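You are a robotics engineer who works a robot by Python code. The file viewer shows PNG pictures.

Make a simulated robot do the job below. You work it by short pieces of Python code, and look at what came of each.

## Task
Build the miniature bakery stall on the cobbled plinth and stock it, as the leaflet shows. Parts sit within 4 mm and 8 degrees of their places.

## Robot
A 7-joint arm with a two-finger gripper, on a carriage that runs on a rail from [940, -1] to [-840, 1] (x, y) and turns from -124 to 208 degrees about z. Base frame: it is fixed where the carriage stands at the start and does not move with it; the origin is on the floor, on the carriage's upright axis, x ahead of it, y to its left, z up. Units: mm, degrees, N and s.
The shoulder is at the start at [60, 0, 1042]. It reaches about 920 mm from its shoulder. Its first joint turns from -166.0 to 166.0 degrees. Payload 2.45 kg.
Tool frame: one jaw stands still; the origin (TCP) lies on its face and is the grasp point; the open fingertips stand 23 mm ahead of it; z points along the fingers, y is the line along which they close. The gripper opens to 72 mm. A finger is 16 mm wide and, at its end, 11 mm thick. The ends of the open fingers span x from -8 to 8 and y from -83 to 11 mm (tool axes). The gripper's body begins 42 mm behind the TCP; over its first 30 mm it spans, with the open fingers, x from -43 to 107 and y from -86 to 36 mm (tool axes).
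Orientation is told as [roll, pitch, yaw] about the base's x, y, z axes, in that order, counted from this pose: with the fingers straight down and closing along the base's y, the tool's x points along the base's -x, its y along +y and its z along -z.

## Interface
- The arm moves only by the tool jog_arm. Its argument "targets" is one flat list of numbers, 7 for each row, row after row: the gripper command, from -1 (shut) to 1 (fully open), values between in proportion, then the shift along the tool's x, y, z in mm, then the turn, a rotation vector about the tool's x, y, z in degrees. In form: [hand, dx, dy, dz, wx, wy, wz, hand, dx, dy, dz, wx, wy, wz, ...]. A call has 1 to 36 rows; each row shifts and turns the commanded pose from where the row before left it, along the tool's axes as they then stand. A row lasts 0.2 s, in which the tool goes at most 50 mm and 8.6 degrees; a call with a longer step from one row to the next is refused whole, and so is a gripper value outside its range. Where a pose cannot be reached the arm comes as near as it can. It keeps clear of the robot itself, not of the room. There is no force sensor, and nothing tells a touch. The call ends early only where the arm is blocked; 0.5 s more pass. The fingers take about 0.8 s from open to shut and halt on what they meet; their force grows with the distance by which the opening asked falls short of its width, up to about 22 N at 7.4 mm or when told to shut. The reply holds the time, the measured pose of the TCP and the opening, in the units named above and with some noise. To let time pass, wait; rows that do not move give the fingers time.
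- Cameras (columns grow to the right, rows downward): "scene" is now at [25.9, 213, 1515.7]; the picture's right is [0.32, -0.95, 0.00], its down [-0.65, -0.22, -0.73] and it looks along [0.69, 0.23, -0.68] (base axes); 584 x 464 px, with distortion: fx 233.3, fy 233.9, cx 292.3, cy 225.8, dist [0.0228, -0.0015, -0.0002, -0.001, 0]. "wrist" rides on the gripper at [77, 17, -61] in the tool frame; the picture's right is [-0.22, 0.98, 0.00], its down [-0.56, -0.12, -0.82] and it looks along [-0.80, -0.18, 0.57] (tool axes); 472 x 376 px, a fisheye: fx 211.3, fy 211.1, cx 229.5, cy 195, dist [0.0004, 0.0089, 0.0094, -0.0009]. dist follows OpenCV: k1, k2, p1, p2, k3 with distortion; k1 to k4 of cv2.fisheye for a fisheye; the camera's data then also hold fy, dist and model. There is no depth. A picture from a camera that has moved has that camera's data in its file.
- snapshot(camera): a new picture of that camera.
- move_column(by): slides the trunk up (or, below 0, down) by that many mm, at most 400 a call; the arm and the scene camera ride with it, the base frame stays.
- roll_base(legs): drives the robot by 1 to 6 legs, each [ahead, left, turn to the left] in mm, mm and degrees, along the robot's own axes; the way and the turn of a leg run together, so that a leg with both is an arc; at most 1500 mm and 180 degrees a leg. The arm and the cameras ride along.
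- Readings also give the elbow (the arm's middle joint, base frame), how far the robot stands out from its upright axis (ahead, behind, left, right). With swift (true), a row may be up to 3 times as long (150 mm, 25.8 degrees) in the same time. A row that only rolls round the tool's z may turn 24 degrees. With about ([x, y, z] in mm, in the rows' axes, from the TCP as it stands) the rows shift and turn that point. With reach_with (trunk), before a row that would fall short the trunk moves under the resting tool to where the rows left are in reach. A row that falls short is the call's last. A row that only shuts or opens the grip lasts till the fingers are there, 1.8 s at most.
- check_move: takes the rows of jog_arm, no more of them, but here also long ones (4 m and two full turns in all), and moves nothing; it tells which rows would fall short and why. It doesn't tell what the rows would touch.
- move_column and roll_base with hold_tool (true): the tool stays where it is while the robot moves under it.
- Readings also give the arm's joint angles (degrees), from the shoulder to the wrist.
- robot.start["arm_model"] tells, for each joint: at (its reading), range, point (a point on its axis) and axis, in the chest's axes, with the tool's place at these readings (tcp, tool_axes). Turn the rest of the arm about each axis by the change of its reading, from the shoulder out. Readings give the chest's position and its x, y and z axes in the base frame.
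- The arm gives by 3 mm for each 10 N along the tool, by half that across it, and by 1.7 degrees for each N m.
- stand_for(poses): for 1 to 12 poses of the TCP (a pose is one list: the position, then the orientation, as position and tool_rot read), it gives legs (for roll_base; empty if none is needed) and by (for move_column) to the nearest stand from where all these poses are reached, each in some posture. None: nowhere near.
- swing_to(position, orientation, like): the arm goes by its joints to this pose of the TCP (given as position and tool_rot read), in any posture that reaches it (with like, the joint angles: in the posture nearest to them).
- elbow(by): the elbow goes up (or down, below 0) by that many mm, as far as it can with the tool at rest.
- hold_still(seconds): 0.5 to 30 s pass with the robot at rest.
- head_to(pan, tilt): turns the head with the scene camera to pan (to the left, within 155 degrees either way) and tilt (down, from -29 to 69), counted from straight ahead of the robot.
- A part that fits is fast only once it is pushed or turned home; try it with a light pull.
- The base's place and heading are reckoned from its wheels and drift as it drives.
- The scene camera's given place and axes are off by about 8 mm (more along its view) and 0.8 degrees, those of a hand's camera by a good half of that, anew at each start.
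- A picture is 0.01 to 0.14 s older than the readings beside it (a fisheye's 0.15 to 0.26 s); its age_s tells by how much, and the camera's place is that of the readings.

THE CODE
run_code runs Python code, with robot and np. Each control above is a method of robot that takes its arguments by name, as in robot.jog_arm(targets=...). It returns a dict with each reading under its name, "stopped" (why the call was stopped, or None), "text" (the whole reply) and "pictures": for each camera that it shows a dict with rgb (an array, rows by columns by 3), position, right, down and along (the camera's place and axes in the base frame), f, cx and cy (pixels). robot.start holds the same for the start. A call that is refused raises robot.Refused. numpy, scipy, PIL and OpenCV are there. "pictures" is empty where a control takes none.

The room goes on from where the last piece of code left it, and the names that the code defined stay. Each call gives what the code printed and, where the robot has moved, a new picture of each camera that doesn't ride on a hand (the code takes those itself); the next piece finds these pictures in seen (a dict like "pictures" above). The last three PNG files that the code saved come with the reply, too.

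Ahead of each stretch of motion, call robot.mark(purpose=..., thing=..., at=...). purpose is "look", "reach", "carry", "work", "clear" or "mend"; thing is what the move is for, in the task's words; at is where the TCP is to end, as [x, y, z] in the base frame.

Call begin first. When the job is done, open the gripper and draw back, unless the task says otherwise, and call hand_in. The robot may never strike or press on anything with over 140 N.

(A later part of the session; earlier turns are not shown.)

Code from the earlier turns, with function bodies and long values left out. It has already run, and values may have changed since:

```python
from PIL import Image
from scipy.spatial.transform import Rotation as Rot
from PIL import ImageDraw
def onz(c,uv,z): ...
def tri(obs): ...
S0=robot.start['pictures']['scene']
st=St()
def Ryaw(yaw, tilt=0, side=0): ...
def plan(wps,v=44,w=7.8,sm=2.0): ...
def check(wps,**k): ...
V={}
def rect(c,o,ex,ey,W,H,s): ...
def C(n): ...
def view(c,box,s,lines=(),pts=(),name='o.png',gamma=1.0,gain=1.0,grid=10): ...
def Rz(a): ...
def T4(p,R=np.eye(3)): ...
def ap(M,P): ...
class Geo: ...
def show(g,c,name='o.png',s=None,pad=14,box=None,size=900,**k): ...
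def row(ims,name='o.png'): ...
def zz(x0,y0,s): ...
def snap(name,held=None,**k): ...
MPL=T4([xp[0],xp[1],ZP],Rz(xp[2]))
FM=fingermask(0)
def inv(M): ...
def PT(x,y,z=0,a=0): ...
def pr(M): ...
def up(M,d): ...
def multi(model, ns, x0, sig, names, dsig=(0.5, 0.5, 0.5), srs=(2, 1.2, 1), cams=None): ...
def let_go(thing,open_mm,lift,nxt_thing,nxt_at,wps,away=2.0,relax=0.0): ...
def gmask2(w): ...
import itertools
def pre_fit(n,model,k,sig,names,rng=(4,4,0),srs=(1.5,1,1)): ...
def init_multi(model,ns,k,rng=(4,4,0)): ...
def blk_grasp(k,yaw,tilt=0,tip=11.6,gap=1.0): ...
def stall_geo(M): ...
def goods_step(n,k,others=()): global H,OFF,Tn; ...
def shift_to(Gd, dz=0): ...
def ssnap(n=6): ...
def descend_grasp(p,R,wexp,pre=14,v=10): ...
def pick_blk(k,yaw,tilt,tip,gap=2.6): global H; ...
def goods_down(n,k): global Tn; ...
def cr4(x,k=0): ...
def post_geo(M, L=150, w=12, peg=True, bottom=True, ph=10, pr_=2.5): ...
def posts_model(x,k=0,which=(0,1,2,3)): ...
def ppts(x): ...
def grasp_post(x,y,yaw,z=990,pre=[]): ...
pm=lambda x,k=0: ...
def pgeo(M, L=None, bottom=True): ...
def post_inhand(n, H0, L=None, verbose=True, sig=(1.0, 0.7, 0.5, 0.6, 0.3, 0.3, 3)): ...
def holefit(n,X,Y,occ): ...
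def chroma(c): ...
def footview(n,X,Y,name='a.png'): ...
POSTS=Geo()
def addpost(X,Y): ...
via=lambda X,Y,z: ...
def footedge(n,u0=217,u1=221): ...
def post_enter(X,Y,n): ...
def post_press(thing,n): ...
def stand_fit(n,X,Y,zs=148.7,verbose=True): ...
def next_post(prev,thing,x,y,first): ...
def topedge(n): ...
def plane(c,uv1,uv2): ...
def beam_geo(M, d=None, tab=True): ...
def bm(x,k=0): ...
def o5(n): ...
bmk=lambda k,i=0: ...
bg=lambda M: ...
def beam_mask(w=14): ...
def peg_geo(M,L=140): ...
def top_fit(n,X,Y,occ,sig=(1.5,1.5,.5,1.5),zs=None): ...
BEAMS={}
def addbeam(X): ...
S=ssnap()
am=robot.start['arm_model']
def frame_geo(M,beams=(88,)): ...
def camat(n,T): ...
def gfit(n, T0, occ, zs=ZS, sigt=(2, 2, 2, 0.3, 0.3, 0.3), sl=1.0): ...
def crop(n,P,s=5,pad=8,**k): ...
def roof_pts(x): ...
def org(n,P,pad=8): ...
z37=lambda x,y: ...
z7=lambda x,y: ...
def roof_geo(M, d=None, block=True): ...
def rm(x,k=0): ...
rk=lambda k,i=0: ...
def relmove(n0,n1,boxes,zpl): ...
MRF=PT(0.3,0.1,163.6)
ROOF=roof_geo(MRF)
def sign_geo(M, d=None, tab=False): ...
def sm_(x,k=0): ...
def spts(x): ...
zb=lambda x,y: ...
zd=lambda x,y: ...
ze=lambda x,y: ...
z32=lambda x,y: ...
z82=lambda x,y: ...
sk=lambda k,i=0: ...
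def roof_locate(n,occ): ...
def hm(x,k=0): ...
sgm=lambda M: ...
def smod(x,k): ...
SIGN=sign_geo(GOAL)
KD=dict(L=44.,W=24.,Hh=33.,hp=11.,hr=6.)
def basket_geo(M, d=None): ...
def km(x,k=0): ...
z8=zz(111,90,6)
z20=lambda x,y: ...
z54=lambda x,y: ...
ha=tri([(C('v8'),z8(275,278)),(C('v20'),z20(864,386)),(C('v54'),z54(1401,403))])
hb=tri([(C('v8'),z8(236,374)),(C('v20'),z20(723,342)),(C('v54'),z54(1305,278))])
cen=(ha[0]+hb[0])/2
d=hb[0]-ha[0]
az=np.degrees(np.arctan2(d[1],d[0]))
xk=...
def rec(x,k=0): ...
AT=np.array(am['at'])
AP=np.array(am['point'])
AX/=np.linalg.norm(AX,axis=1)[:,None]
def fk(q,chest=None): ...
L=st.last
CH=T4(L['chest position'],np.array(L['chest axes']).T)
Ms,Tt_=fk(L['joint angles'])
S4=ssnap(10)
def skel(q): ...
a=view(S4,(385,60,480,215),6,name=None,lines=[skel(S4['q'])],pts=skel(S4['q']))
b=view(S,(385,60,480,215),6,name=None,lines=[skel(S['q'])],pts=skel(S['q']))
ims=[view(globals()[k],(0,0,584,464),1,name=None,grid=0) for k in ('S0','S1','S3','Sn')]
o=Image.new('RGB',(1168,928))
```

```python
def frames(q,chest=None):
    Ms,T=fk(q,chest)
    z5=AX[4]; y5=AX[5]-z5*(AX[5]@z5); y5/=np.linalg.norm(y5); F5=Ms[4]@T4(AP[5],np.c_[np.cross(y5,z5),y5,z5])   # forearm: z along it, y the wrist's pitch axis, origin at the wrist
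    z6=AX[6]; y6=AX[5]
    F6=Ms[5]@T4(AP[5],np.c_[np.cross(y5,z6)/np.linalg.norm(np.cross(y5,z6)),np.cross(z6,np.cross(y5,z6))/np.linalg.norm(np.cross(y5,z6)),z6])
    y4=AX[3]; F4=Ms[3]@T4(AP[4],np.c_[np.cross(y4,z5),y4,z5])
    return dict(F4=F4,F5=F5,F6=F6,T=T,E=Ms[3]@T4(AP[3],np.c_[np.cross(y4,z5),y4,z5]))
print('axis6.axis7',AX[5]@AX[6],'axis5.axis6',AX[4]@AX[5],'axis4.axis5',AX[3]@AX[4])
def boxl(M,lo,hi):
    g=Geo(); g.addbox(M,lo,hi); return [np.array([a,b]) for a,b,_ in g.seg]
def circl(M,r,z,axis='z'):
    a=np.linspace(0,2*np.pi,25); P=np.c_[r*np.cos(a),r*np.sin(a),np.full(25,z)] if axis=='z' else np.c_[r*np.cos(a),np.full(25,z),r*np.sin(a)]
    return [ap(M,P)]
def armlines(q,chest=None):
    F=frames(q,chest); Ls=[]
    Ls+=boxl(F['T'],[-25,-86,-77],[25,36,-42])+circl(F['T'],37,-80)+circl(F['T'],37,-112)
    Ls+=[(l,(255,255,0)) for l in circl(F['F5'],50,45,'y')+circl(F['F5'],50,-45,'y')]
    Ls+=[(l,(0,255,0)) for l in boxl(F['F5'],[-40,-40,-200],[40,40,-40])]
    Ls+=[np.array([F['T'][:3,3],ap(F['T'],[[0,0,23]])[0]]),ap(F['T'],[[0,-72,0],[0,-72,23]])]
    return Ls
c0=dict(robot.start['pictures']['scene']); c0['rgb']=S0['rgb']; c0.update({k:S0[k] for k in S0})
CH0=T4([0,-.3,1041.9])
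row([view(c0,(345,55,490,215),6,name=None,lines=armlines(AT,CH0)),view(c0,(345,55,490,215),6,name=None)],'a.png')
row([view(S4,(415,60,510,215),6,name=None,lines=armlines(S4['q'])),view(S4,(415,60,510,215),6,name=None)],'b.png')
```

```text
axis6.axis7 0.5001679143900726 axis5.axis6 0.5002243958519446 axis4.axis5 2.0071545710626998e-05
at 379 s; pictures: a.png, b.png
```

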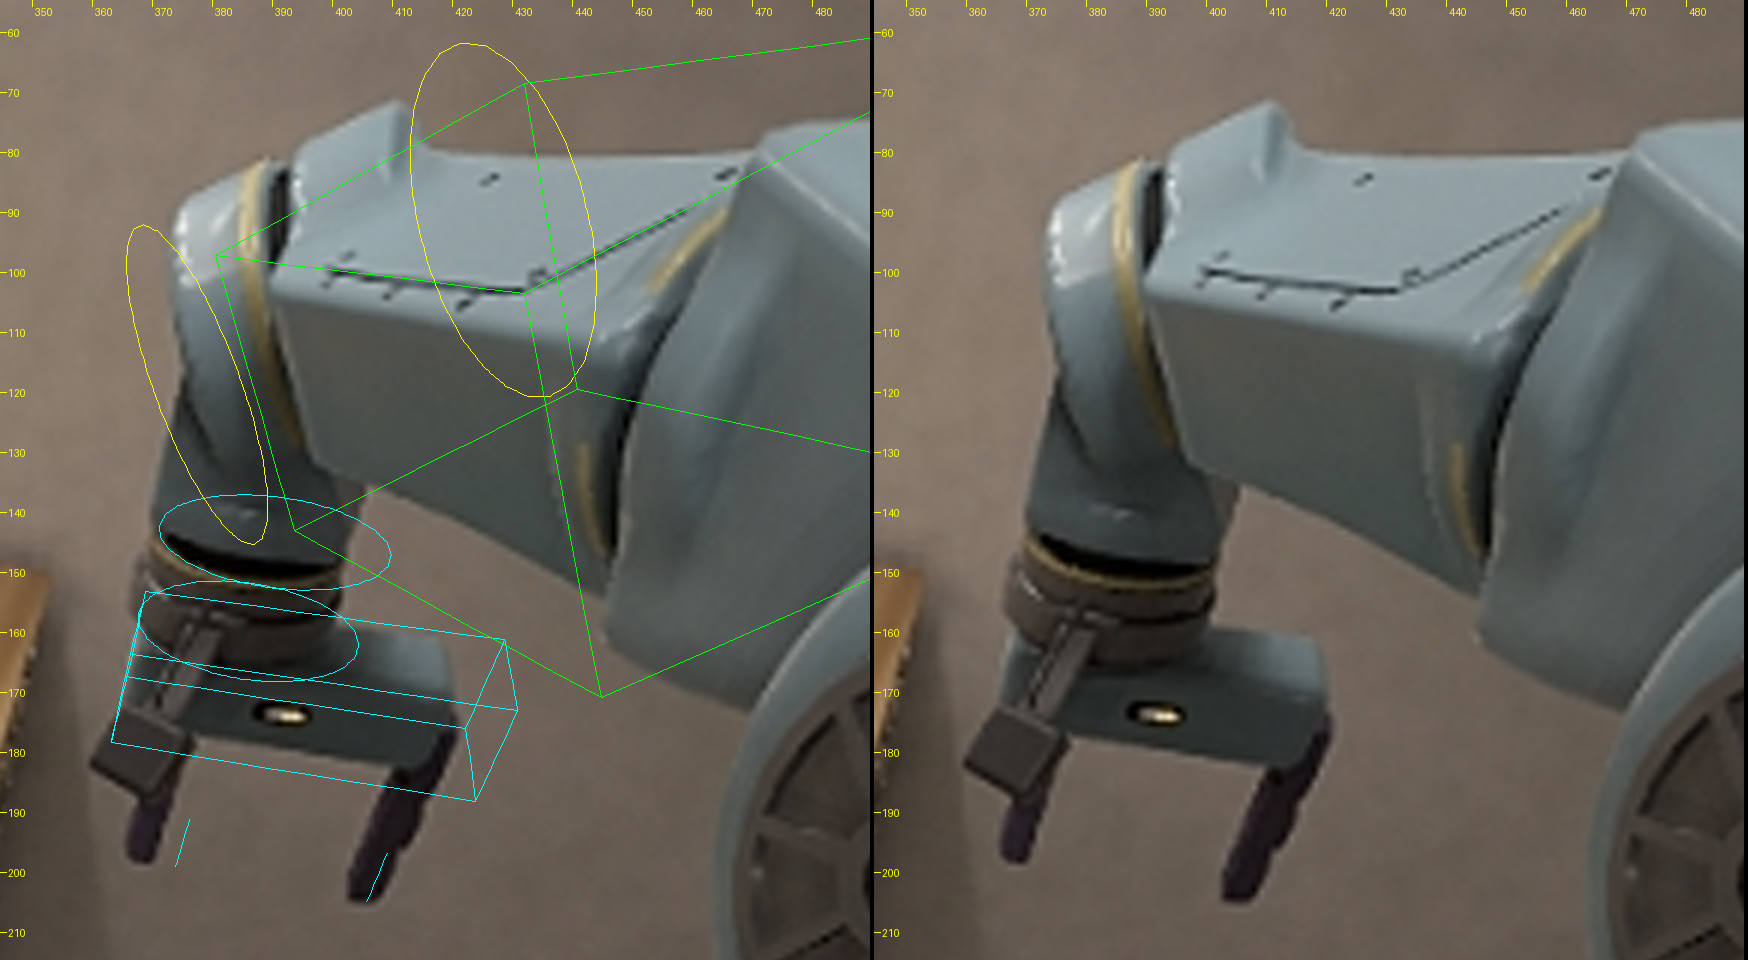

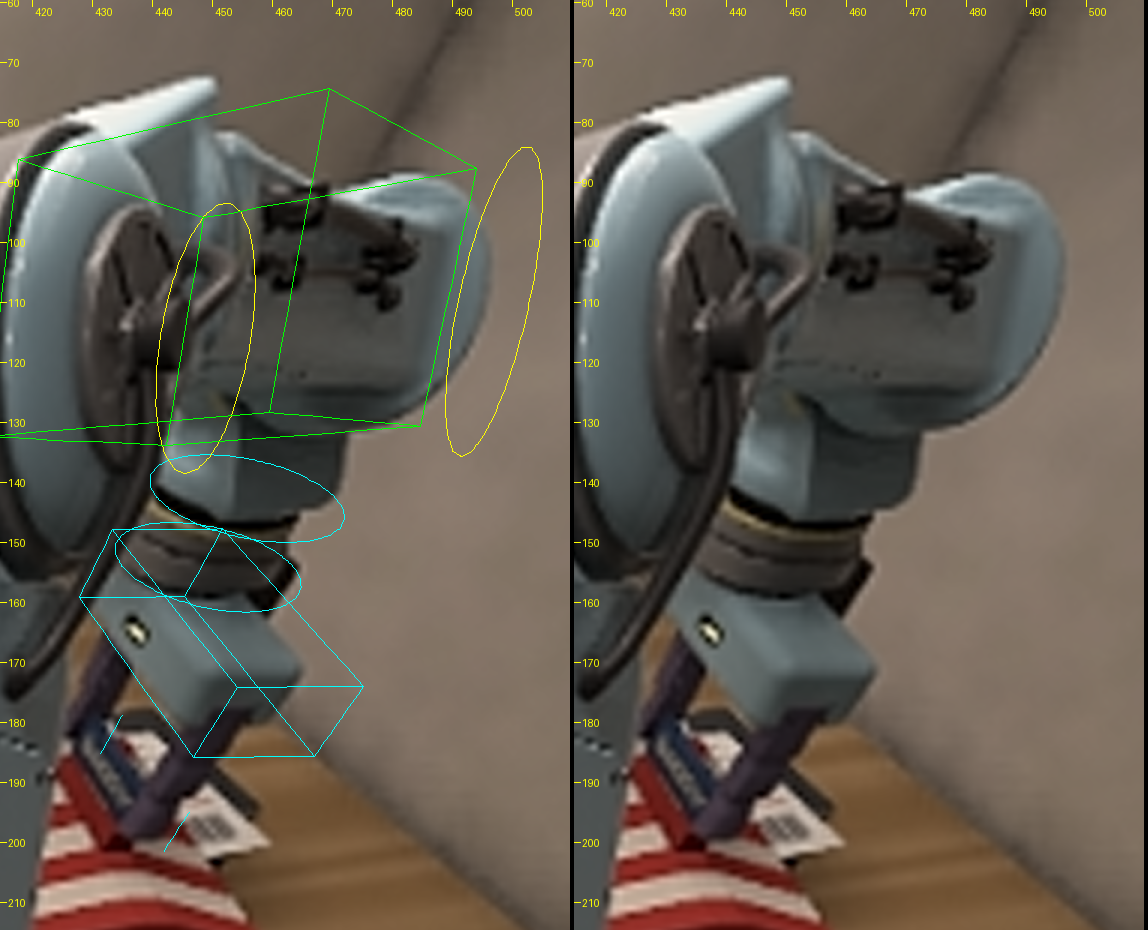

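```python
RNG=np.array(am['range'])
def ik(T,q0,chest=None,q3=None,n=60):
    q=np.array(q0,float)
    for i in range(n):
        Ms,Tq=fk(q,chest); e=np.r_[(T[:3,3]-Tq[:3,3])/300,Rot.from_matrix(T[:3,:3]@Tq[:3,:3].T).as_rotvec()]
        J=np.zeros((6,7))
        for j in range(7):
            a=Ms[j][:3,:3]@AX[j]; J[:,j]=np.r_[np.cross(a,Tq[:3,3]-ap(Ms[j],[AP[j]])[0])/300,a]
        if q3 is not None: J=np.vstack([J,np.eye(7)[2]]); e=np.r_[e,np.radians(q3-q[2])]
        if np.linalg.norm(e)<1e-5: break
        dq=J.T@np.linalg.solve(J@J.T+1e-4*np.eye(len(e)),e); m=np.abs(dq).max()
        q+=np.degrees(dq*min(1,0.25/m))
    return q,np.linalg.norm(e)*300
def boxpts(M,lo,hi,s=5):
    ax=[np.linspace(lo[i],hi[i],max(int((hi[i]-lo[i])/s)+1,2)) for i in range(3)]; P=np.array(list(itertools.product(*ax)))
    k=((P==lo)|(P==hi)).any(1); return ap(M,P[k])
OB={'roof':np.vstack([boxpts(*b) for b in ROOF.box]+[boxpts(MRF,np.array([-78,-58,-15.]),np.array([78,58,1.]))]),'sign':np.vstack([boxpts(*b) for b in SIGN.box]),
    'posts':np.vstack([boxpts(*b) for b in POSTS.box]+[boxpts(*b) for X in BEAMS for b in BEAMS[X].box]),'counter':boxpts(MPL,np.array([-72,-34,0.]),np.array([72,34,69.])),'goods':boxpts(MPL,np.array([-54,-22,68.]),np.array([54,22,90.]))}
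def dbox(P,M,lo,hi):
    Q=(P-M[:3,3])@M[:3,:3]; d=np.maximum(np.maximum(np.array(lo)-Q,Q-np.array(hi)),0); return np.linalg.norm(d,axis=1).min()
def dcap(P,a,b,r):
    t=np.clip((P-a)@(b-a)/((b-a)@(b-a)),0,1); return np.linalg.norm(P-(a+t[:,None]*(b-a)),axis=1).min()-r
def dcyl(P,M,r,z0,z1):
    Q=(P-M[:3,3])@M[:3,:3]; return np.hypot(np.maximum(np.hypot(Q[:,0],Q[:,1])-r,0),np.maximum(np.maximum(z0-Q[:,2],Q[:,2]-z1),0)).min()
def clear(q,w=50,chest=None,T=None,OBs=None):
    F=frames(q,chest); T=F['T'] if T is None else T; out={}
    for k,P in (OB if OBs is None else OBs).items():
        d={'fing':min(dbox(P,T,[-9,0,-42],[9,17,23]),dbox(P,T,[-9,-w-17,-42],[9,-w,23])),'hous':dbox(P,T,[-25,-86,-77],[25,36,-42]),'conn':dbox(P,T,[-45,-25,-112],[-20,25,-42]),'cam':dbox(P,T,[25,-5,-95],[107,40,-42]),
           'flange':dcyl(P,T,37,-112,-77),'l6':dcyl(P,T,46,-182,-112),'wrist':np.linalg.norm(P-F['F5'][:3,3],axis=1).min()-56,
           'fore':dcap(P,F['F5'][:3,3],F['F4'][:3,3],54),'l4':dcap(P,F['F4'][:3,3],F['E'][:3,3],68)}
        for a in d: 
            if a not in out or d[a]<out[a][0]: out[a]=(round(float(d[a])),k)
    return out
def lean_pose(center,yaw,tilt,half,tipdown):
    R=Ryaw(yaw,tilt); return T4(np.array(center)+[0,0,-tipdown]-23*R[:,2]+R[:,1]*half,R)
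CH=T4([683.5,-1.8,1041.5],CH[:3,:3]); qn=np.array(st.last['joint angles'])
for tilt in (12,16,20,24):
    T=lean_pose(PT(126.15,-25.1,30.5)[:3,3],-103.75,tilt,22,13)
    for q3 in (-20,-50,-75):
        q,e=ik(T,[14,55,q3,45,0,100,100],q3=q3); print(tilt,q.round(0),round(e,1),clear(q))
```

```text
12 [ 34.  65. -20.  50. -15.  93. 119.] 0.0 {'fing': (23, 'posts'), 'hous': (21, 'posts'), 'conn': (2, 'posts'), 'cam': (70, 'posts'), 'flange': (17, 'posts'), 'l6': (9, 'roof'), 'wrist': (31, 'roof'), 'fore': (15, 'sign'), 'l4': (44, 'sign')}
12 [ 25.  71. -50.  50.   9. 100. 103.] 0.0 {'fing': (23, 'posts'), 'hous': (21, 'posts'), 'conn': (2, 'posts'), 'cam': (70, 'posts'), 'flange': (17, 'posts'), 'l6': (9, 'roof'), 'wrist': (31, 'roof'), 'fore': (15, 'roof'), 'l4': (53, 'roof')}
12 [ 21.  80. -75.  50.  26. 113.  90.] 0.0 {'fing': (23, 'posts'), 'hous': (21, 'posts'), 'conn': (2, 'posts'), 'cam': (70, 'posts'), 'flange': (17, 'posts'), 'l6': (9, 'roof'), 'wrist': (31, 'roof'), 'fore': (6, 'roof'), 'l4': (32, 'roof')}
16 [ 35.  68. -20.  43. -21. 102. 116.] 0.0 {'fing': (24, 'posts'), 'hous': (26, 'posts'), 'conn': (7, 'posts'), 'cam': (74, 'posts'), 'flange': (24, 'posts'), 'l6': (19, 'roof'), 'wrist': (40, 'roof'), 'fore': (13, 'sign'), 'l4': (31, 'sign')}
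16 [ 27.  74. -50.  43.   3. 108. 102.] 0.0 {'fing': (24, 'posts'), 'hous': (26, 'posts'), 'conn': (7, 'posts'), 'cam': (74, 'posts'), 'flange': (24, 'posts'), 'l6': (19, 'roof'), 'wrist': (40, 'roof'), 'fore': (13, 'roof'), 'l4': (39, 'roof')}
16 [ 23.  81. -75.  43.  20. 120.  90.] 0.0 {'fing': (24, 'posts'), 'hous': (26, 'posts'), 'conn': (7, 'posts'), 'cam': (74, 'posts'), 'flange': (24, 'posts'), 'l6': (19, 'roof'), 'wrist': (40, 'roof'), 'fore': (4, 'roof'), 'l4': (20, 'roof')}
20 [ 36.  72. -20.  35. -27. 112. 112.] 0.0 {'fing': (24, 'posts'), 'hous': (31, 'posts'), 'conn': (12, 'posts'), 'cam': (78, 'posts'), 'flange': (32, 'posts'), 'l6': (29, 'roof'), 'wrist': (50, 'roof'), 'fore': (7, 'sign'), 'l4': (16, 'sign')}
20 [ 29.  77. -50.  35.  -3. 118. 100.] 0.0 {'fing': (24, 'posts'), 'hous': (31, 'posts'), 'conn': (12, 'posts'), 'cam': (78, 'posts'), 'flange': (32, 'posts'), 'l6': (29, 'roof'), 'wrist': (50, 'roof'), 'fore': (8, 'roof'), 'l4': (22, 'roof')}
20 [ 26.  83. -75.  35.  14. 127.  89.] 0.0 {'fing': (24, 'posts'), 'hous': (31, 'posts'), 'conn': (12, 'posts'), 'cam': (78, 'posts'), 'flange': (32, 'posts'), 'l6': (29, 'roof'), 'wrist': (50, 'roof'), 'fore': (-3, 'roof'), 'l4': (5, 'roof')}
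24 [ 37.  78. -20.  22. -38. 128. 104.] 0.0 {'fing': (24, 'posts'), 'hous': (36, 'posts'), 'conn': (18, 'posts'), 'cam': (82, 'posts'), 'flange': (39, 'posts'), 'l6': (38, 'roof'), 'wrist': (60, 'roof'), 'fore': (-6, 'sign'), 'l4': (-5, 'sign')}
24 [ 33.  81. -50.  22. -13. 132.  96.] 0.0 {'fing': (24, 'posts'), 'hous': (36, 'posts'), 'conn': (18, 'posts'), 'cam': (82, 'posts'), 'flange': (39, 'posts'), 'l6': (38, 'roof'), 'wrist': (60, 'roof'), 'fore': (-7, 'roof'), 'l4': (-5, 'roof')}
24 [ 31.  85. -75.  22.   6. 139.  87.] 0.0 {'fing': (24, 'posts'), 'hous': (36, 'posts'), 'conn': (18, 'posts'), 'cam': (82, 'posts'), 'flange': (39, 'posts'), 'l6': (38, 'roof'), 'wrist': (60, 'roof'), 'fore': (-16, 'roof'), 'l4': (-17, 'roof')}
at 379 s; pictures: none, as the robot has not moved
```

```python
def short(c): 
    k=sorted(c,key=lambda a:c[a][0])[:3]; return ' '.join('%s:%d/%s'%(a,*c[a]) for a in k)
for bx in (683.5,780,880):
  for dz in (0,60):
    ch=T4([bx,-1.8,1041.5+dz],CH[:3,:3])
    for tilt in (17,22):
        T=lean_pose(PT(126.15,-25.1,30.5)[:3,3],-103.75,tilt,22,13); s=''
        for q3 in (-15,-45):
            q,e=ik(T,[14,55,q3,45,0,100,100],chest=ch,q3=q3); c=clear(q,chest=ch); c.pop('conn'); s+=' | q4 %d q7 %d '%(q[3],q[6])+short(c)
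        print(bx,dz,tilt,s)
print('pick')
for yaw in (46.15,-133.85):
  for dz in (0,60):
    ch=T4([683.5,-1.8,1041.5+dz],CH[:3,:3])
    T=lean_pose([731.9,363.8,887],yaw,17,24,13)
    for q3 in (0,-25,-50,-75):
        q,e=ik(T,[-10,25,q3,130,20,40,0 if yaw>0 else 160],chest=ch,q3=q3); print(yaw,dz,q.round(0),round(e,1))
```

```text
683.5 0 17  | q4 41 q7 117 fore:10/sign l6:21/roof fing:24/posts | q4 41 q7 104 fore:13/roof l6:21/roof fing:24/posts
683.5 0 22  | q4 29 q7 110 fore:-1/sign l4:4/sign fing:24/posts | q4 29 q7 100 fore:3/roof l4:13/roof fing:24/posts
683.5 60 17  | q4 41 q7 120 l6:21/roof fore:21/sign fing:24/posts | q4 41 q7 107 l6:21/roof fore:21/roof fing:24/posts
683.5 60 22  | q4 30 q7 115 fore:10/sign l4:15/sign fing:24/posts | q4 30 q7 105 fore:13/roof fing:24/posts l4:26/sign
780 0 17  | q4 66 q7 129 l6:21/roof fing:24/posts flange:26/posts | q4 66 q7 110 l6:21/roof fing:24/posts flange:26/posts
780 0 22  | q4 61 q7 126 fing:24/posts hous:33/posts l6:34/roof | q4 61 q7 109 fing:24/posts fore:32/roof hous:33/posts
780 60 17  | q4 67 q7 132 l6:21/roof fing:24/posts flange:26/posts | q4 67 q7 112 l6:21/roof fing:24/posts flange:26/posts
780 60 22  | q4 61 q7 129 fing:24/posts hous:33/posts l6:34/roof | q4 61 q7 111 fing:24/posts hous:33/posts l6:34/roof
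880 0 17  | q4 81 q7 139 l6:21/roof fing:24/posts flange:26/posts | q4 81 q7 117 l6:21/roof fing:24/posts flange:26/posts
880 0 22  | q4 77 q7 137 fing:24/posts hous:33/posts l6:34/roof | q4 77 q7 116 fing:24/posts hous:33/posts l6:34/roof
880 60 17  | q4 82 q7 141 l6:21/roof fing:24/posts flange:26/posts | q4 82 q7 117 l6:21/roof fing:24/posts flange:26/posts
880 60 22  | q4 77 q7 139 fing:24/posts hous:33/posts l6:34/roof | q4 77 q7 117 fing:24/posts hous:33/posts l6:34/roof
pick
46.15 0 [  -1.   26.    0.  149. -124.   16.  161.] 0.0
46.15 0 [-22.  28. -25. 149.   6.  -8.  43.] 0.0
46.15 0 [-42.  36. -50. 149. 110.  19. -73.] 0.0
46.15 0 [-56.  57. -75. 149.  87.  50. -65.] 0.0
46.15 60 [ -1.  38.   0. 149.  40. -26.  20.] 0.0
46.15 60 [ -22.   41.  -25.  149.  164.   22. -126.] 0.0
46.15 60 [-42.  53. -50. 149. 119.  36. -85.] 0.0
46.15 60 [-57.  79. -75. 149.  91.  73. -73.] 0.0
-133.85 0 [ 19.  30.   0. 136.   6.  35. 183.] 0.0
-133.85 0 [ -1.  32. -25. 136.  24.  41. 160.] 0.0
-133.85 0 [-20.  41. -50. 136.  37.  55. 137.] 0.0
-133.85 0 [-34.  62. -75. 136.  41.  85. 111.] 0.0
-133.85 60 [ 19.  40.   0. 136.  15.  24. 179.] 0.0
-133.85 60 [ -1.  43. -25. 136.  42.  36. 145.] 0.0
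-133.85 60 [-20.  53. -50. 136.  53.  58. 122.] 0.0
-133.85 60 [-34.  78. -75. 136.  49.  97.  98.] 0.0
at 379 s; pictures: none, as the robot has not moved
```

```python
c=C('v108'); ims=[]
for X in (386.0,342.2):
    cp=np.array(c['position']); d=np.array([X,515.5])-cp[:2]; d/=np.linalg.norm(d); ex=np.array([d[1],-d[0],0])
    im=Image.fromarray(rect(c,np.array([X,515.5,930])-12*ex,ex,[0,0,-1],24,80,10)); dr=ImageDraw.Draw(im)
    for zz_ in range(930,850,-5): dr.line([(0,(930-zz_)*10),(8,(930-zz_)*10)],fill=(255,255,0)); dr.text((10,(930-zz_)*10-5),str(zz_),fill=(255,255,0))
    for u in (-6,6): dr.line([((12+u)*10,0),((12+u)*10,800)],fill=(0,255,255))
    ims.append(im)
c=C('v91')
for X in (386.5,):
    cp=np.array(c['position']); d=np.array([X,516.3])-cp[:2]; d/=np.linalg.norm(d); ex=np.array([d[1],-d[0],0])
    im=Image.fromarray(rect(c,np.array([X,516.3,930])-12*ex,ex,[0,0,-1],24,80,10)); dr=ImageDraw.Draw(im)
    for u in (-6,6): dr.line([((12+u)*10,0),((12+u)*10,800)],fill=(0,255,255))
    ims.append(im)
ims.append(view(C('v72'),(148,192,176,220),20,name=None).rotate(180))
row(ims,'a.png')
row([view(C('v92'),(245,85,360,200),6,name=None,gamma=.7),view(C('v79'),(80,100,205,230),6,name=None,gamma=.7)],'b.png')
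row([view(C('v105'),(340,145,410,215),10,name=None).rotate(135),view(C('v106'),(350,170,430,250),10,name=None).rotate(135)],'c.png')
```

```text
at 379 s; pictures: a.png, b.png, c.png
```

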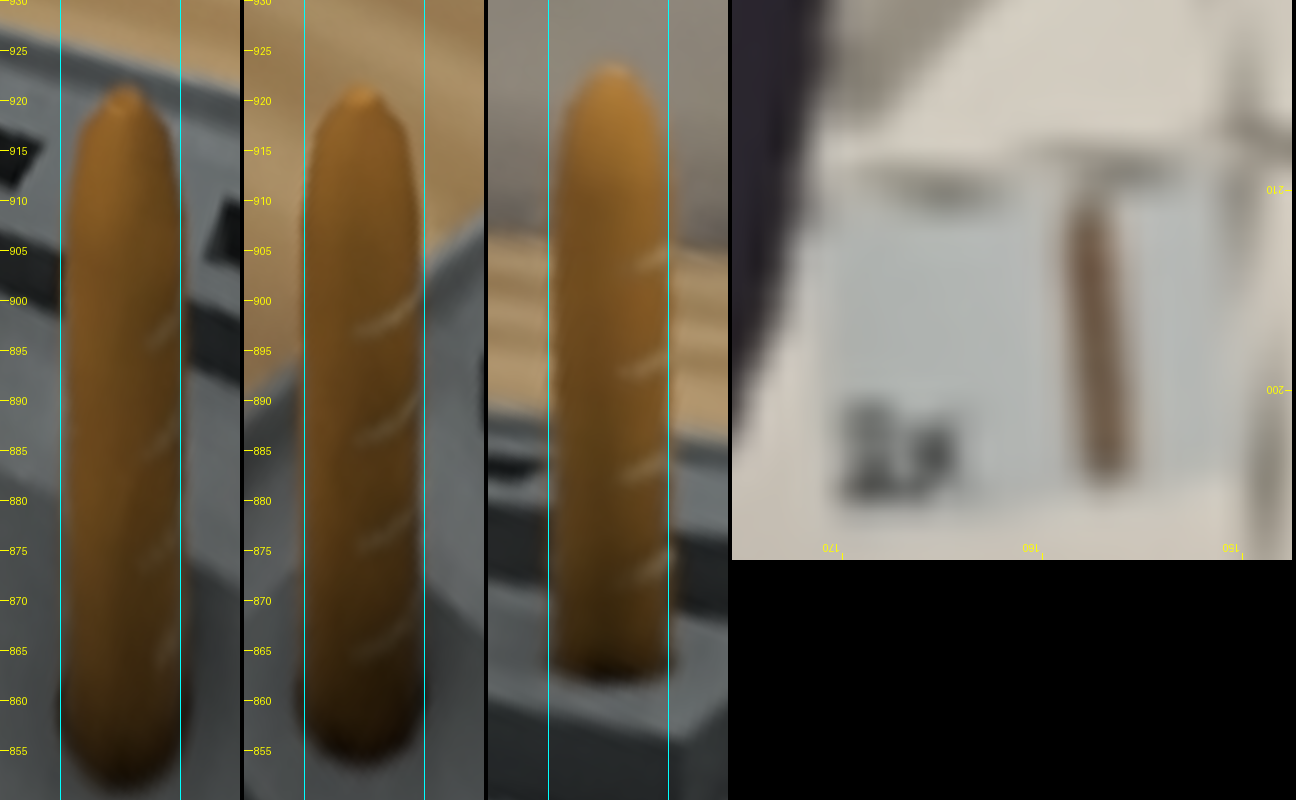

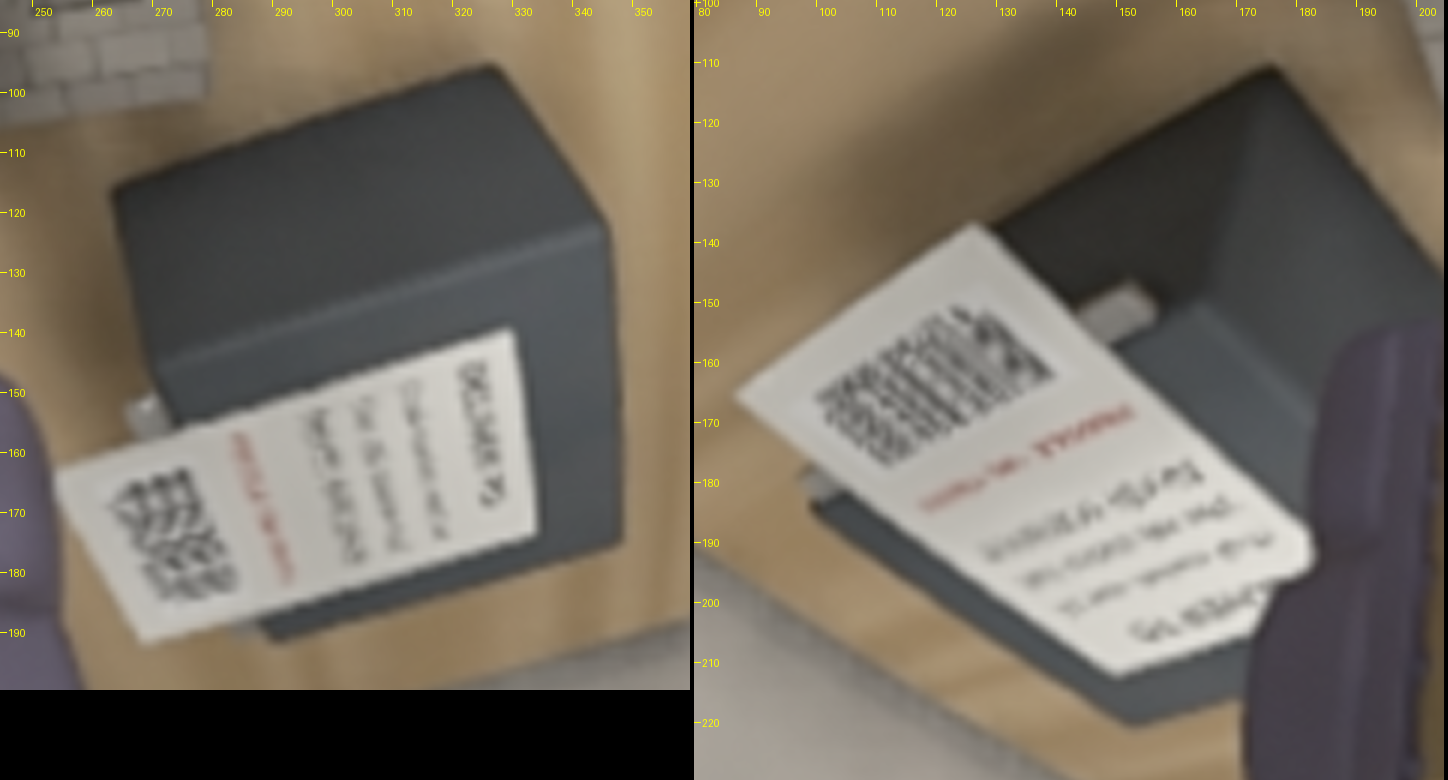

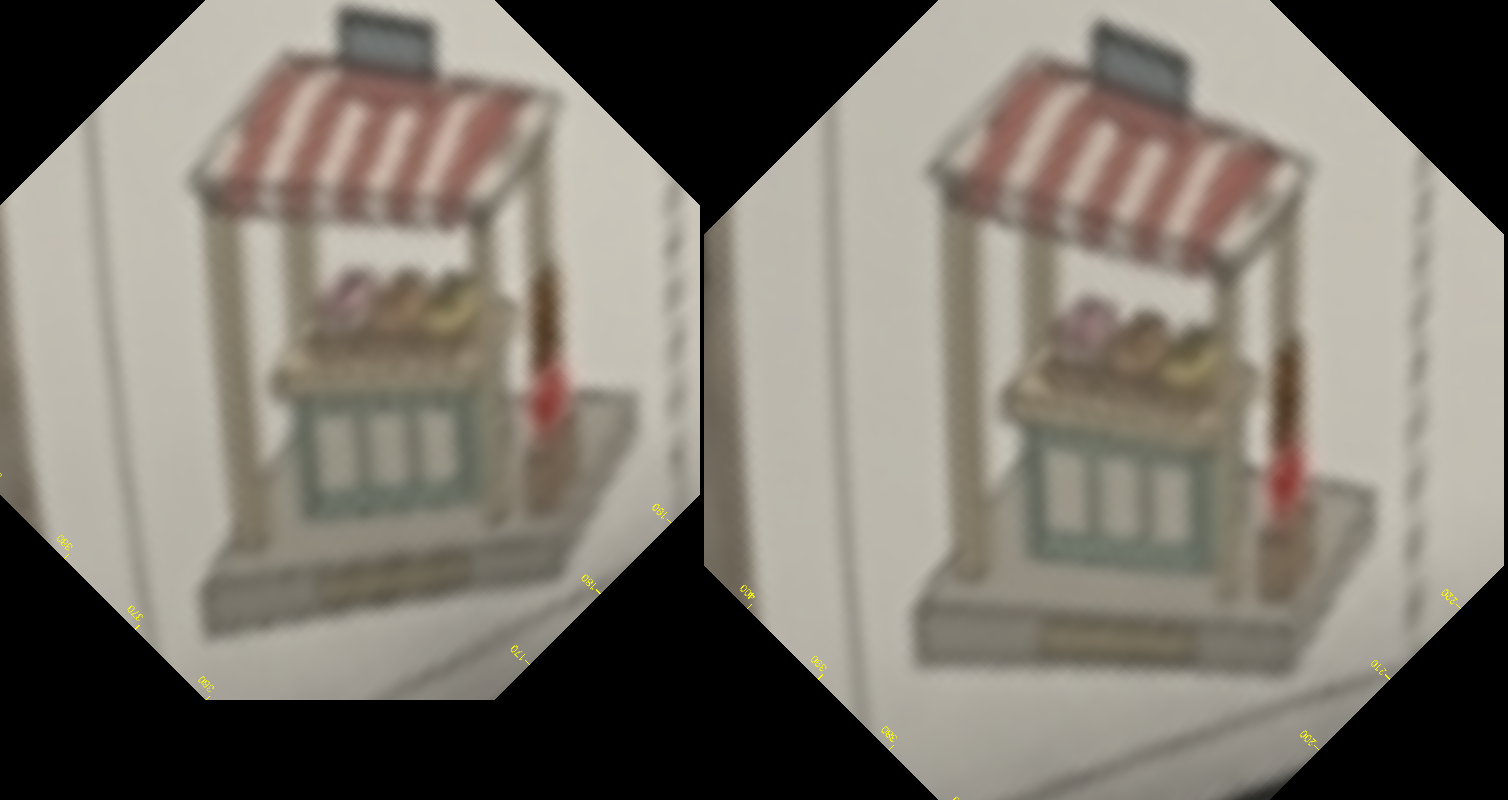

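```python
za=zz(245,85,6); zb=lambda x,y:zz(80,100,6)(x-694,y); ca,cb_=C('v92'),C('v79')
for nm,a,b in [('bottom near corner',(110,190),(1274,63)),('top near corner',(160,365),(1203,300)),('top far',(272,645),(808,508)),('top far2',(624,545),(1135,728)),('label1',(52,468),(975,221)),('label2',(143,645),(733,397)),('label3',(539,533),(1117,679))]:
    P,r=tri([(ca,za(*a)),(cb_,zb(*b))]); print(nm,P,ap(inv(MPL),[P])[0],r)
for a in [(110,190),(494,63)]:
    P=onz(ca,za(*a),849); print(P,ap(inv(MPL),P))
for a in [(160,365),(610,228),(624,545),(272,645)]:
    P=onz(ca,za(*a),920); print(P,ap(inv(MPL),P))
```

```text
bottom near corner [1186.82  527.53  852.89] [ 125.96 -110.76  -18.67] [[-0.2, -0.3], [-0.3, 0.4]]
top near corner [1189.08  529.53  921.03] [ 128.43 -112.48   49.48] [[-0.2, -0.3], [-0.3, 0.4]]
top far [1305.93  527.62  922.76] [ 154.35 -226.44   51.2 ] [[-0.1, -0.5], [-0.4, 0.5]]
top far2 [1305.06  636.12  923.36] [ 259.54 -199.81   51.81] [[-0.1, -0.6], [-0.3, 0.5]]
label1 [1210.35  495.22  921.19] [ 100.17 -141.3    49.64] [[-0.0, -0.0], [-0.0, 0.1]]
label2 [1283.61  494.04  926.35] [ 116.43 -212.73   54.79] [[-0.1, -0.3], [-0.3, 0.3]]
label3 [1284.32  609.76  926.66] [ 229.   -185.93   55.1 ] [[-0.0, -0.1], [-0.1, 0.1]]
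[[1190.15  527.19  849.  ]] [[ 126.42 -114.08  -22.56]]
[[1189.35  635.62  849.  ]] [[231.55 -87.54 -22.56]]
[[1190.7  529.4  920. ]] [[ 128.7  -114.08   48.44]]
[[1191.04  637.17  920.  ]] [[233.46 -88.8   48.44]]
[[1311.95  637.65  920.  ]] [[ 262.66 -206.14   48.44]]
[[1311.55  527.06  920.  ]] [[ 155.14 -232.03   48.44]]
at 379 s; pictures: none, as the robot has not moved
```

```python
I4=np.eye(4)
OB['printer']=np.vstack([boxpts(I4,np.array([1186,526,849.]),np.array([1310,639,924.])),boxpts(I4,np.array([1207,492,918.]),np.array([1287,612,928.]))])
OB['plinth']=boxpts(MPL,np.array([60,-75,-20.]),np.array([152,75,0.]))
def hand_clear(T,w,OBs):
    out={}
    for k,P in OBs.items():
        d={'fixF':min(dbox(P,T,[-8,0,8],[8,11.5,23]),dbox(P,T,[-8,0,0],[8,13,8]),dbox(P,T,[-9,0,-42],[9,17,0])),'movF':min(dbox(P,T,[-8,-w-13,0],[8,-w,23]),dbox(P,T,[-9,-w-17,-42],[9,-w,0])),
           'hous':dbox(P,T,[-23,-86,-77],[23,36,-42]),'conn':dbox(P,T,[-44,-20,-112],[-20,20,-55]),'cam':min(dbox(P,T,[68,2,-92],[107,36,-46]),dbox(P,T,[20,2,-100],[70,30,-62])),
           'flange':dcyl(P,T,36,-112,-77),'l6':dcyl(P,T,46,-182,-112)}
        for a in d:
            if a not in out or d[a]<out[a][0]: out[a]=(round(float(d[a]),1),k)
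    return out
def cylpts(X,Y,z0,z1,r=6):
    a=np.linspace(0,2*np.pi,40,endpoint=False); return ap(MPL,[[X+rr*np.cos(t),Y+rr*np.sin(t),z] for z in np.arange(z0,z1+.1,1.5) for rr in [r*np.sqrt(max(1-max(z-(z1-16),0)**2/17.5**2,0.05))] for t in a])
def bag_pose(X,Y,Zg,psi,th,d):
    # the baguette's axis crosses the finger's centre line d mm from its tip, at height Zg
    R=Ryaw(76.25+90-psi-180,th); return T4(PT(X,Y,Zg)[:3,3]-(23-d)*R[:,2]+R[:,1]*5.45,R)
def s3(c,n=4): return ' '.join('%s:%.1f/%s'%(a,*c[a]) for a in sorted(c,key=lambda a:c[a][0])[:n])
for tilt in (15,18,21):
    print('basket',tilt,s3(hand_clear(lean_pose(PT(126.15,-25.1,30.5)[:3,3],-103.75,tilt,21.5,10),52,{k:OB[k] for k in ('roof','posts','printer')})))
OBb=dict(OB); OBb['basket']=boxpts(PT(126.15,-25.1,-3.5),np.array([-12,-22,0.]),np.array([12,22,34.]),2); OBb['bag']=cylpts(126.15,-36.1,30,72)
res=[]
for psi in (35,40,45,50,55,60):
  for th in (30,36,42,48):
    for d in (0,):
        T=bag_pose(126.15,-14.1,44,psi,th,d); c=hand_clear(T,20,OBb); c2=hand_clear(up(T,34),12,OBb); c3=hand_clear(up(T,17),12,OBb)
        for cc in (c2,c3):
            for a in cc:
                if cc[a][0]<c[a][0]: c[a]=cc[a]
        print(psi,th,d,s3(c,5),'cam z at pick %.0f'%(ap(T,[[107,17,-46]])[0][2]-871.5-44+895))
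```

```text
basket 15 conn:10.0/posts cam:10.3/printer l6:16.1/roof flange:23.5/posts
basket 18 cam:5.3/printer conn:14.5/posts l6:23.5/roof fixF:24.6/posts
basket 21 cam:1.0/printer conn:19.1/posts fixF:24.8/posts hous:25.9/printer
35 30 0 hous:0.0/posts fixF:5.1/bag movF:10.0/basket conn:14.7/roof flange:24.3/roof cam z at pick 901
35 36 0 hous:0.0/posts fixF:5.6/bag movF:9.2/basket conn:20.0/roof flange:30.2/roof cam z at pick 888
35 42 0 hous:0.0/posts fixF:6.1/bag movF:8.5/basket conn:24.9/roof flange:35.2/roof cam z at pick 875
35 48 0 hous:0.0/posts fixF:6.7/bag movF:7.8/basket conn:30.1/roof flange:40.2/roof cam z at pick 862
40 30 0 hous:0.0/posts fixF:3.9/bag movF:10.2/basket conn:15.5/roof flange:27.8/roof cam z at pick 901
40 36 0 hous:0.0/posts fixF:4.5/bag movF:9.5/basket conn:21.4/roof flange:34.5/roof cam z at pick 888
40 42 0 hous:0.0/posts fixF:4.9/bag movF:8.7/basket conn:27.0/roof flange:40.3/roof cam z at pick 875
40 48 0 hous:4.6/posts fixF:5.5/bag movF:7.9/basket conn:32.8/roof flange:45.9/roof cam z at pick 862
45 30 0 hous:0.0/posts fixF:2.6/bag movF:10.4/basket conn:16.5/roof flange:31.1/roof cam z at pick 901
45 36 0 hous:0.0/posts fixF:3.2/bag movF:9.6/basket conn:22.8/roof flange:38.4/roof cam z at pick 888
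45 42 0 fixF:3.6/bag hous:4.0/posts movF:8.9/basket conn:29.1/roof flange:45.1/roof cam z at pick 875
45 48 0 fixF:4.2/bag movF:8.2/basket hous:10.5/posts conn:35.5/roof flange:51.3/roof cam z at pick 862
50 30 0 hous:0.0/posts fixF:1.2/bag movF:10.6/basket conn:17.5/roof flange:34.2/roof cam z at pick 901
50 36 0 fixF:1.8/bag hous:3.2/posts movF:9.8/basket conn:24.3/roof flange:42.0/roof cam z at pick 888
50 42 0 fixF:2.2/bag movF:9.1/basket hous:10.0/posts conn:31.2/roof flange:49.6/roof cam z at pick 875
50 48 0 fixF:2.8/bag movF:8.4/basket hous:16.5/posts conn:38.1/roof flange:56.4/roof cam z at pick 862
55 30 0 fixF:0.0/bag hous:0.9/roof movF:10.7/basket conn:18.5/roof flange:36.8/roof cam z at pick 901
55 36 0 fixF:0.7/bag hous:8.8/posts movF:10.0/basket conn:25.9/roof flange:45.3/roof cam z at pick 888
55 42 0 fixF:0.8/bag movF:9.2/basket hous:15.8/posts conn:33.2/roof flange:53.7/roof cam z at pick 875
55 48 0 fixF:1.4/bag movF:8.5/basket hous:22.6/posts conn:40.6/roof flange:61.0/roof cam z at pick 862
60 30 0 fixF:0.0/bag hous:6.4/roof movF:10.8/basket conn:19.5/roof flange:39.1/roof cam z at pick 901
60 36 0 fixF:0.0/bag movF:10.0/basket hous:14.2/roof conn:27.4/roof flange:48.2/roof cam z at pick 888
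60 42 0 fixF:0.0/bag movF:9.3/basket hous:21.6/roof conn:35.3/roof flange:57.0/roof cam z at pick 875
60 48 0 fixF:0.4/bag movF:8.7/basket hous:28.5/roof conn:43.1/roof flange:65.1/roof cam z at pick 862
at 379 s; pictures: none, as the robot has not moved
```

```python
def simulate(q0,wps,start=None,chest=None,**k):
    keep=(st.p.copy(),st.R.copy(),st.g)
    if start is not None: st.p,st.R=start[0].copy(),start[1].copy()
    try: poses=plan(wps,**k)
    finally: st.p,st.R,st.g=keep
    q=np.array(q0,float); Q=[]
    for p,R,g in poses:
        q,e=ik(T4(p,R),q,chest); Q.append((q.copy(),T4(p,R),e))
    return Q
p111,R111=V['v111']['cmd']; p0=V['v110']['cmd'][0]
Q=simulate(V['v110']['m']['q'],[(p0+[0,0,12],None,None,6),(p0+[2,0,50],None,None,25),([520,505,1000],Ryaw(76)),([860,475,1122],Ryaw(14)),(p111+[-45,4,14],R111),(p111,R111,None,20)],start=V['v110']['cmd'],sm=2)
print(Q[-1][0].round(1),V['v111']['m']['q'])
Q=simulate(V['v104']['m']['q'],[([950,440,1112],Ryaw(66)),([560,505,1000],Ryaw(6)),([476,521,960],Ryaw(.4),26),([470.2,521.3,926],Ryaw(.4),None,22)],start=V['v104']['cmd'],sm=2)
print(Q[-1][0].round(1),V['v105']['m']['q'])
TILT=15.5
Rk=Ryaw(-133.85,TILT); Tk=lean_pose([731.9,363.8,887],-133.85,TILT,24.4,10); hov=Tk[:3,3]+[0,0,32]
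wps1=[(st.p+[0,0,26],None,None,28),([975,440,1128],Ryaw(-28,2)),([800,385,1020],Ryaw(-112,13)),(hov+[8,3,35],Rk),(hov,Rk,None,22)]
Q=simulate(st.last['joint angles'],wps1,sm=1.5); print(len(Q),Q[-1][0].round(0)); print(check(wps1,sm=1.5))
for q,T,e in Q[::2]: print(q.round(0),short(clear(q,72,T=T)))
```

```text
[ 13.7  38.6 -51.9  81.7   4.6  88.7  11.1] [ 13.7  38.  -51.8  81.9   3.9  88.7  11.6]
[-51.1  44.6 -40.6 104.   24.9  54.1  66.7] [-50.6  43.9 -39.6 104.   23.5  53.9  68.2]
20 [-38.  64. -85. 136.  34.  94. 106.]
(20, 'every row is in reach')
[ 14.  39. -51.  83.   6.  86.  12.] fing:0/sign hous:50/sign conn:53/sign
[  2.  33. -58.  91.   3.  85.  24.] fing:37/sign conn:80/sign hous:81/sign
[-10.  31. -66. 100.   4.  81.  42.] fing:59/roof conn:85/sign hous:91/sign
[-18.  34. -73. 106.   7.  81.  56.] fing:58/roof conn:90/sign hous:95/sign
[-24.  38. -78. 111.  10.  82.  69.] fing:74/roof hous:97/roof conn:98/roof
[-29.  42. -83. 116.  13.  84.  80.] fing:101/roof hous:102/roof cam:108/roof
[-34.  47. -87. 120.  16.  88.  90.] cam:117/roof hous:120/roof fing:132/roof
[-37.  53. -89. 125.  20.  92. 100.] cam:115/roof hous:135/roof flange:145/roof
[-38.  58. -89. 132.  26.  94. 107.] cam:105/roof l6:147/roof hous:149/roof
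[-38.  63. -86. 136.  33.  94. 107.] cam:111/roof wrist:145/roof fore:147/roof
at 379 s; pictures: scene
```

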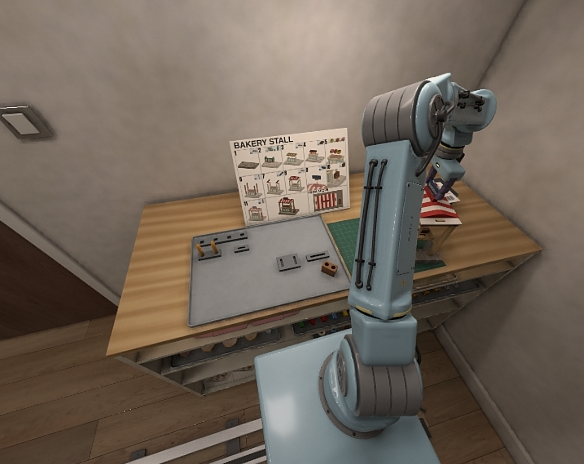

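```python
OB['leaflet']=np.array([[x,630+(z-855)*0.6,z] for x in np.arange(495,936,8) for z in np.arange(850,1125,8)])
Tp=lean_pose(PT(126.15,-25.1,30.5)[:3,3],-103.75,TILT,21.5,10)
Qa=simulate(Q[-1][0],[(Tk[:3,3],Rk)],start=(hov,Rk),sm=1.5); qk=Qa[-1][0]
W=lambda X,Y,Z:PT(X,Y,Z)[:3,3]
loc=lambda T:ap(inv(MPL),[T[:3,3]])[0]
print('place TCP',loc(Tp))
def carry_wps(Tp):
    Rp_=Tp[:3,:3]
    return [(Tk[:3,3]+[0,0,14],Rk,None,12),(Tk[:3,3]+[8,14,60],Rk,None,28),(W(90,200,110),Ryaw(-112,TILT)),(W(165,90,100),Rp_),(W(160,10,85),Rp_,None,36),(Tp[:3,3]+[0,0,26]+MPL[:3,0]*8,Rp_,None,24),(Tp[:3,3]+[0,0,12],Rp_,None,10)]
for nm,q0,ch in (('as is',qk,None),('elbow up',ik(Tk,qk,q3=-40)[0],None),('trunk',ik(Tk,qk,chest=up(CH,55),q3=qk[2])[0],up(CH,55))):
    Q2=simulate(q0,carry_wps(Tp)+[(Tp[:3,3],None,None,10)],start=pr(Tk),chest=ch,sm=2); print(nm)
    for q,T,e in Q2[5::2]+Q2[-1:]: print(' ',loc(T).round(0),q.round(0),round(e,1),short(clear(q,44,chest=ch,T=T,OBs={k:OB[k] for k in OB if k not in ('plinth','printer')})))
```

```text
place TCP [132.3  -46.6   42.66]
as is
  [-46. 239.  96.] [-29.  61. -81. 115.  25.  99. 109.] 0.0 cam:96/roof l6:129/roof hous:131/roof
  [ 38. 215. 105.] [-19.  62. -75.  96.  20. 104. 108.] 0.0 cam:74/leaflet hous:112/roof l6:113/roof
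  [108. 172. 107.] [ -7.  65. -69.  76.  15. 110. 106.] 0.0 cam:22/leaflet hous:72/leaflet fing:76/leaflet
  [155. 101. 101.] [  7.  69. -65.  56.  10. 116. 102.] 0.0 conn:30/roof hous:43/roof fing:53/leaflet
  [161.  31.  89.] [ 17.  73. -63.  44.   8. 119.  99.] 0.0 conn:32/roof flange:46/roof hous:52/roof
  [149. -21.  76.] [ 23.  75. -62.  39.   8. 119.  97.] 0.0 conn:23/posts flange:34/roof fing:40/posts
  [136. -46.  61.] [ 25.  76. -62.  41.  10. 116.  96.] 0.0 conn:10/posts flange:23/roof fore:25/roof
  [132. -47.  45.] [ 24.  76. -62.  44.  12. 113.  96.] 0.0 conn:6/posts fore:14/roof l6:17/roof
  [132. -47.  43.] [ 24.  76. -62.  44.  12. 112.  96.] 0.0 conn:6/posts fore:13/roof l6:17/roof
elbow up
  [-46. 239.  96.] [-11.  35. -43. 115.  11.  69. 148.] 0.0 cam:96/roof l6:129/roof hous:131/roof
  [ 38. 215. 105.] [ -3.  43. -39.  96.   4.  80. 140.] 0.0 cam:74/leaflet hous:112/roof l6:113/roof
  [108. 172. 107.] [  5.  51. -35.  76.  -3.  92. 131.] 0.0 cam:22/leaflet hous:72/leaflet fing:76/leaflet
  [155. 101. 101.] [ 16.  60. -33.  56. -10. 103. 121.] 0.0 conn:30/roof hous:43/roof fing:53/leaflet
  [161.  31.  89.] [ 24.  66. -32.  44. -13. 109. 114.] 0.0 conn:32/roof flange:46/roof hous:52/roof
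  [149. -21.  76.] [ 30.  68. -32.  39. -14. 110. 111.] 0.0 conn:23/posts flange:34/roof fing:40/posts
  [136. -46.  61.] [ 32.  69. -31.  41. -13. 107. 110.] 0.0 conn:10/posts flange:23/roof fore:27/sign
  [132. -47.  45.] [ 31.  69. -31.  44. -11. 103. 111.] 0.0 conn:6/posts l6:17/roof fore:20/sign
  [132. -47.  43.] [ 31.  69. -31.  44. -11. 102. 111.] 0.0 conn:6/posts l6:17/roof fore:18/sign
trunk
  [-46. 239.  96.] [-29.  75. -85. 117.  32. 109.  97.] 0.0 cam:96/roof l6:129/roof hous:131/roof
  [ 38. 215. 105.] [-20.  75. -82.  98.  29. 111.  98.] 0.0 cam:74/leaflet hous:112/roof l6:113/roof
  [108. 172. 107.] [ -9.  76. -79.  78.  25. 114.  97.] 0.0 cam:22/leaflet hous:72/leaflet fing:76/leaflet
  [155. 101. 101.] [  4.  79. -76.  58.  23. 118.  96.] 0.0 conn:30/roof hous:43/roof fing:53/leaflet
  [161.  31.  89.] [ 15.  81. -75.  46.  22. 119.  95.] 0.0 conn:32/roof flange:46/roof hous:52/roof
  [149. -21.  76.] [ 21.  83. -74.  42.  22. 118.  94.] 0.0 conn:23/posts flange:34/roof fing:40/posts
  [136. -46.  61.] [ 23.  84. -74.  43.  24. 116.  93.] 0.0 conn:10/posts flange:23/roof fing:28/posts
  [132. -47.  45.] [ 22.  85. -74.  45.  26. 113.  93.] 0.0 conn:6/posts fore:16/roof l6:17/roof
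  [132. -47.  43.] [ 22.  85. -74.  45.  26. 113.  93.] 0.0 conn:6/posts fore:14/roof l6:17/roof
at 379 s; pictures: none, as the robot has not moved
```

```python
KD.update(L=43.9,W=23.9,Hh=33.8,hp=11.,hr=6.33)
TILT=16.5
Rk=Ryaw(-133.85,TILT); Tk=lean_pose([731.9,363.8,886],-133.85,TILT,24.6,10); hov=Tk[:3,3]+[0,0,27]
wps1=[([975,440,1128],Ryaw(-28,2),58),([800,385,1020],Ryaw(-112,14)),(hov+[8,3,35],Rk),(hov,Rk,None,22)]
let_go('sign',72,26,'basket',Tk[:3,3].tolist(),wps1,away=2.2,relax=3.3)
snap('v114')
kk=lambda k,i=0: basket_geo(T4(k[:3],Rz(k[3])))
V['v114']['mask']=gmask2(58)&FM
kq=pre_fit('v114',kk,[731.9,363.8,852.5,-43.85],[2,2,2,1],'x y z a',rng=(3,3,3))
show(kk(kq),C('v114'),name='a.png',gamma=.7)
```

```text
t 384.8 at [754.5 351.1 929.1] [0.1, -16.4, -134.1] err [ 0.33 -0.37  4.05] [ 0.01 -0.14 -0.22] w 58.3 q [-37.6  65.2 -85.2 136.3  33.8  95.8 104.6]
x=729.92(0.15) y=362.46(0.08) z=850.62(0.13) a=-43.38(0.21)
  n,med px: [(215, 0.14)]
at 385 s; pictures: scene, v114.png, a.png
```

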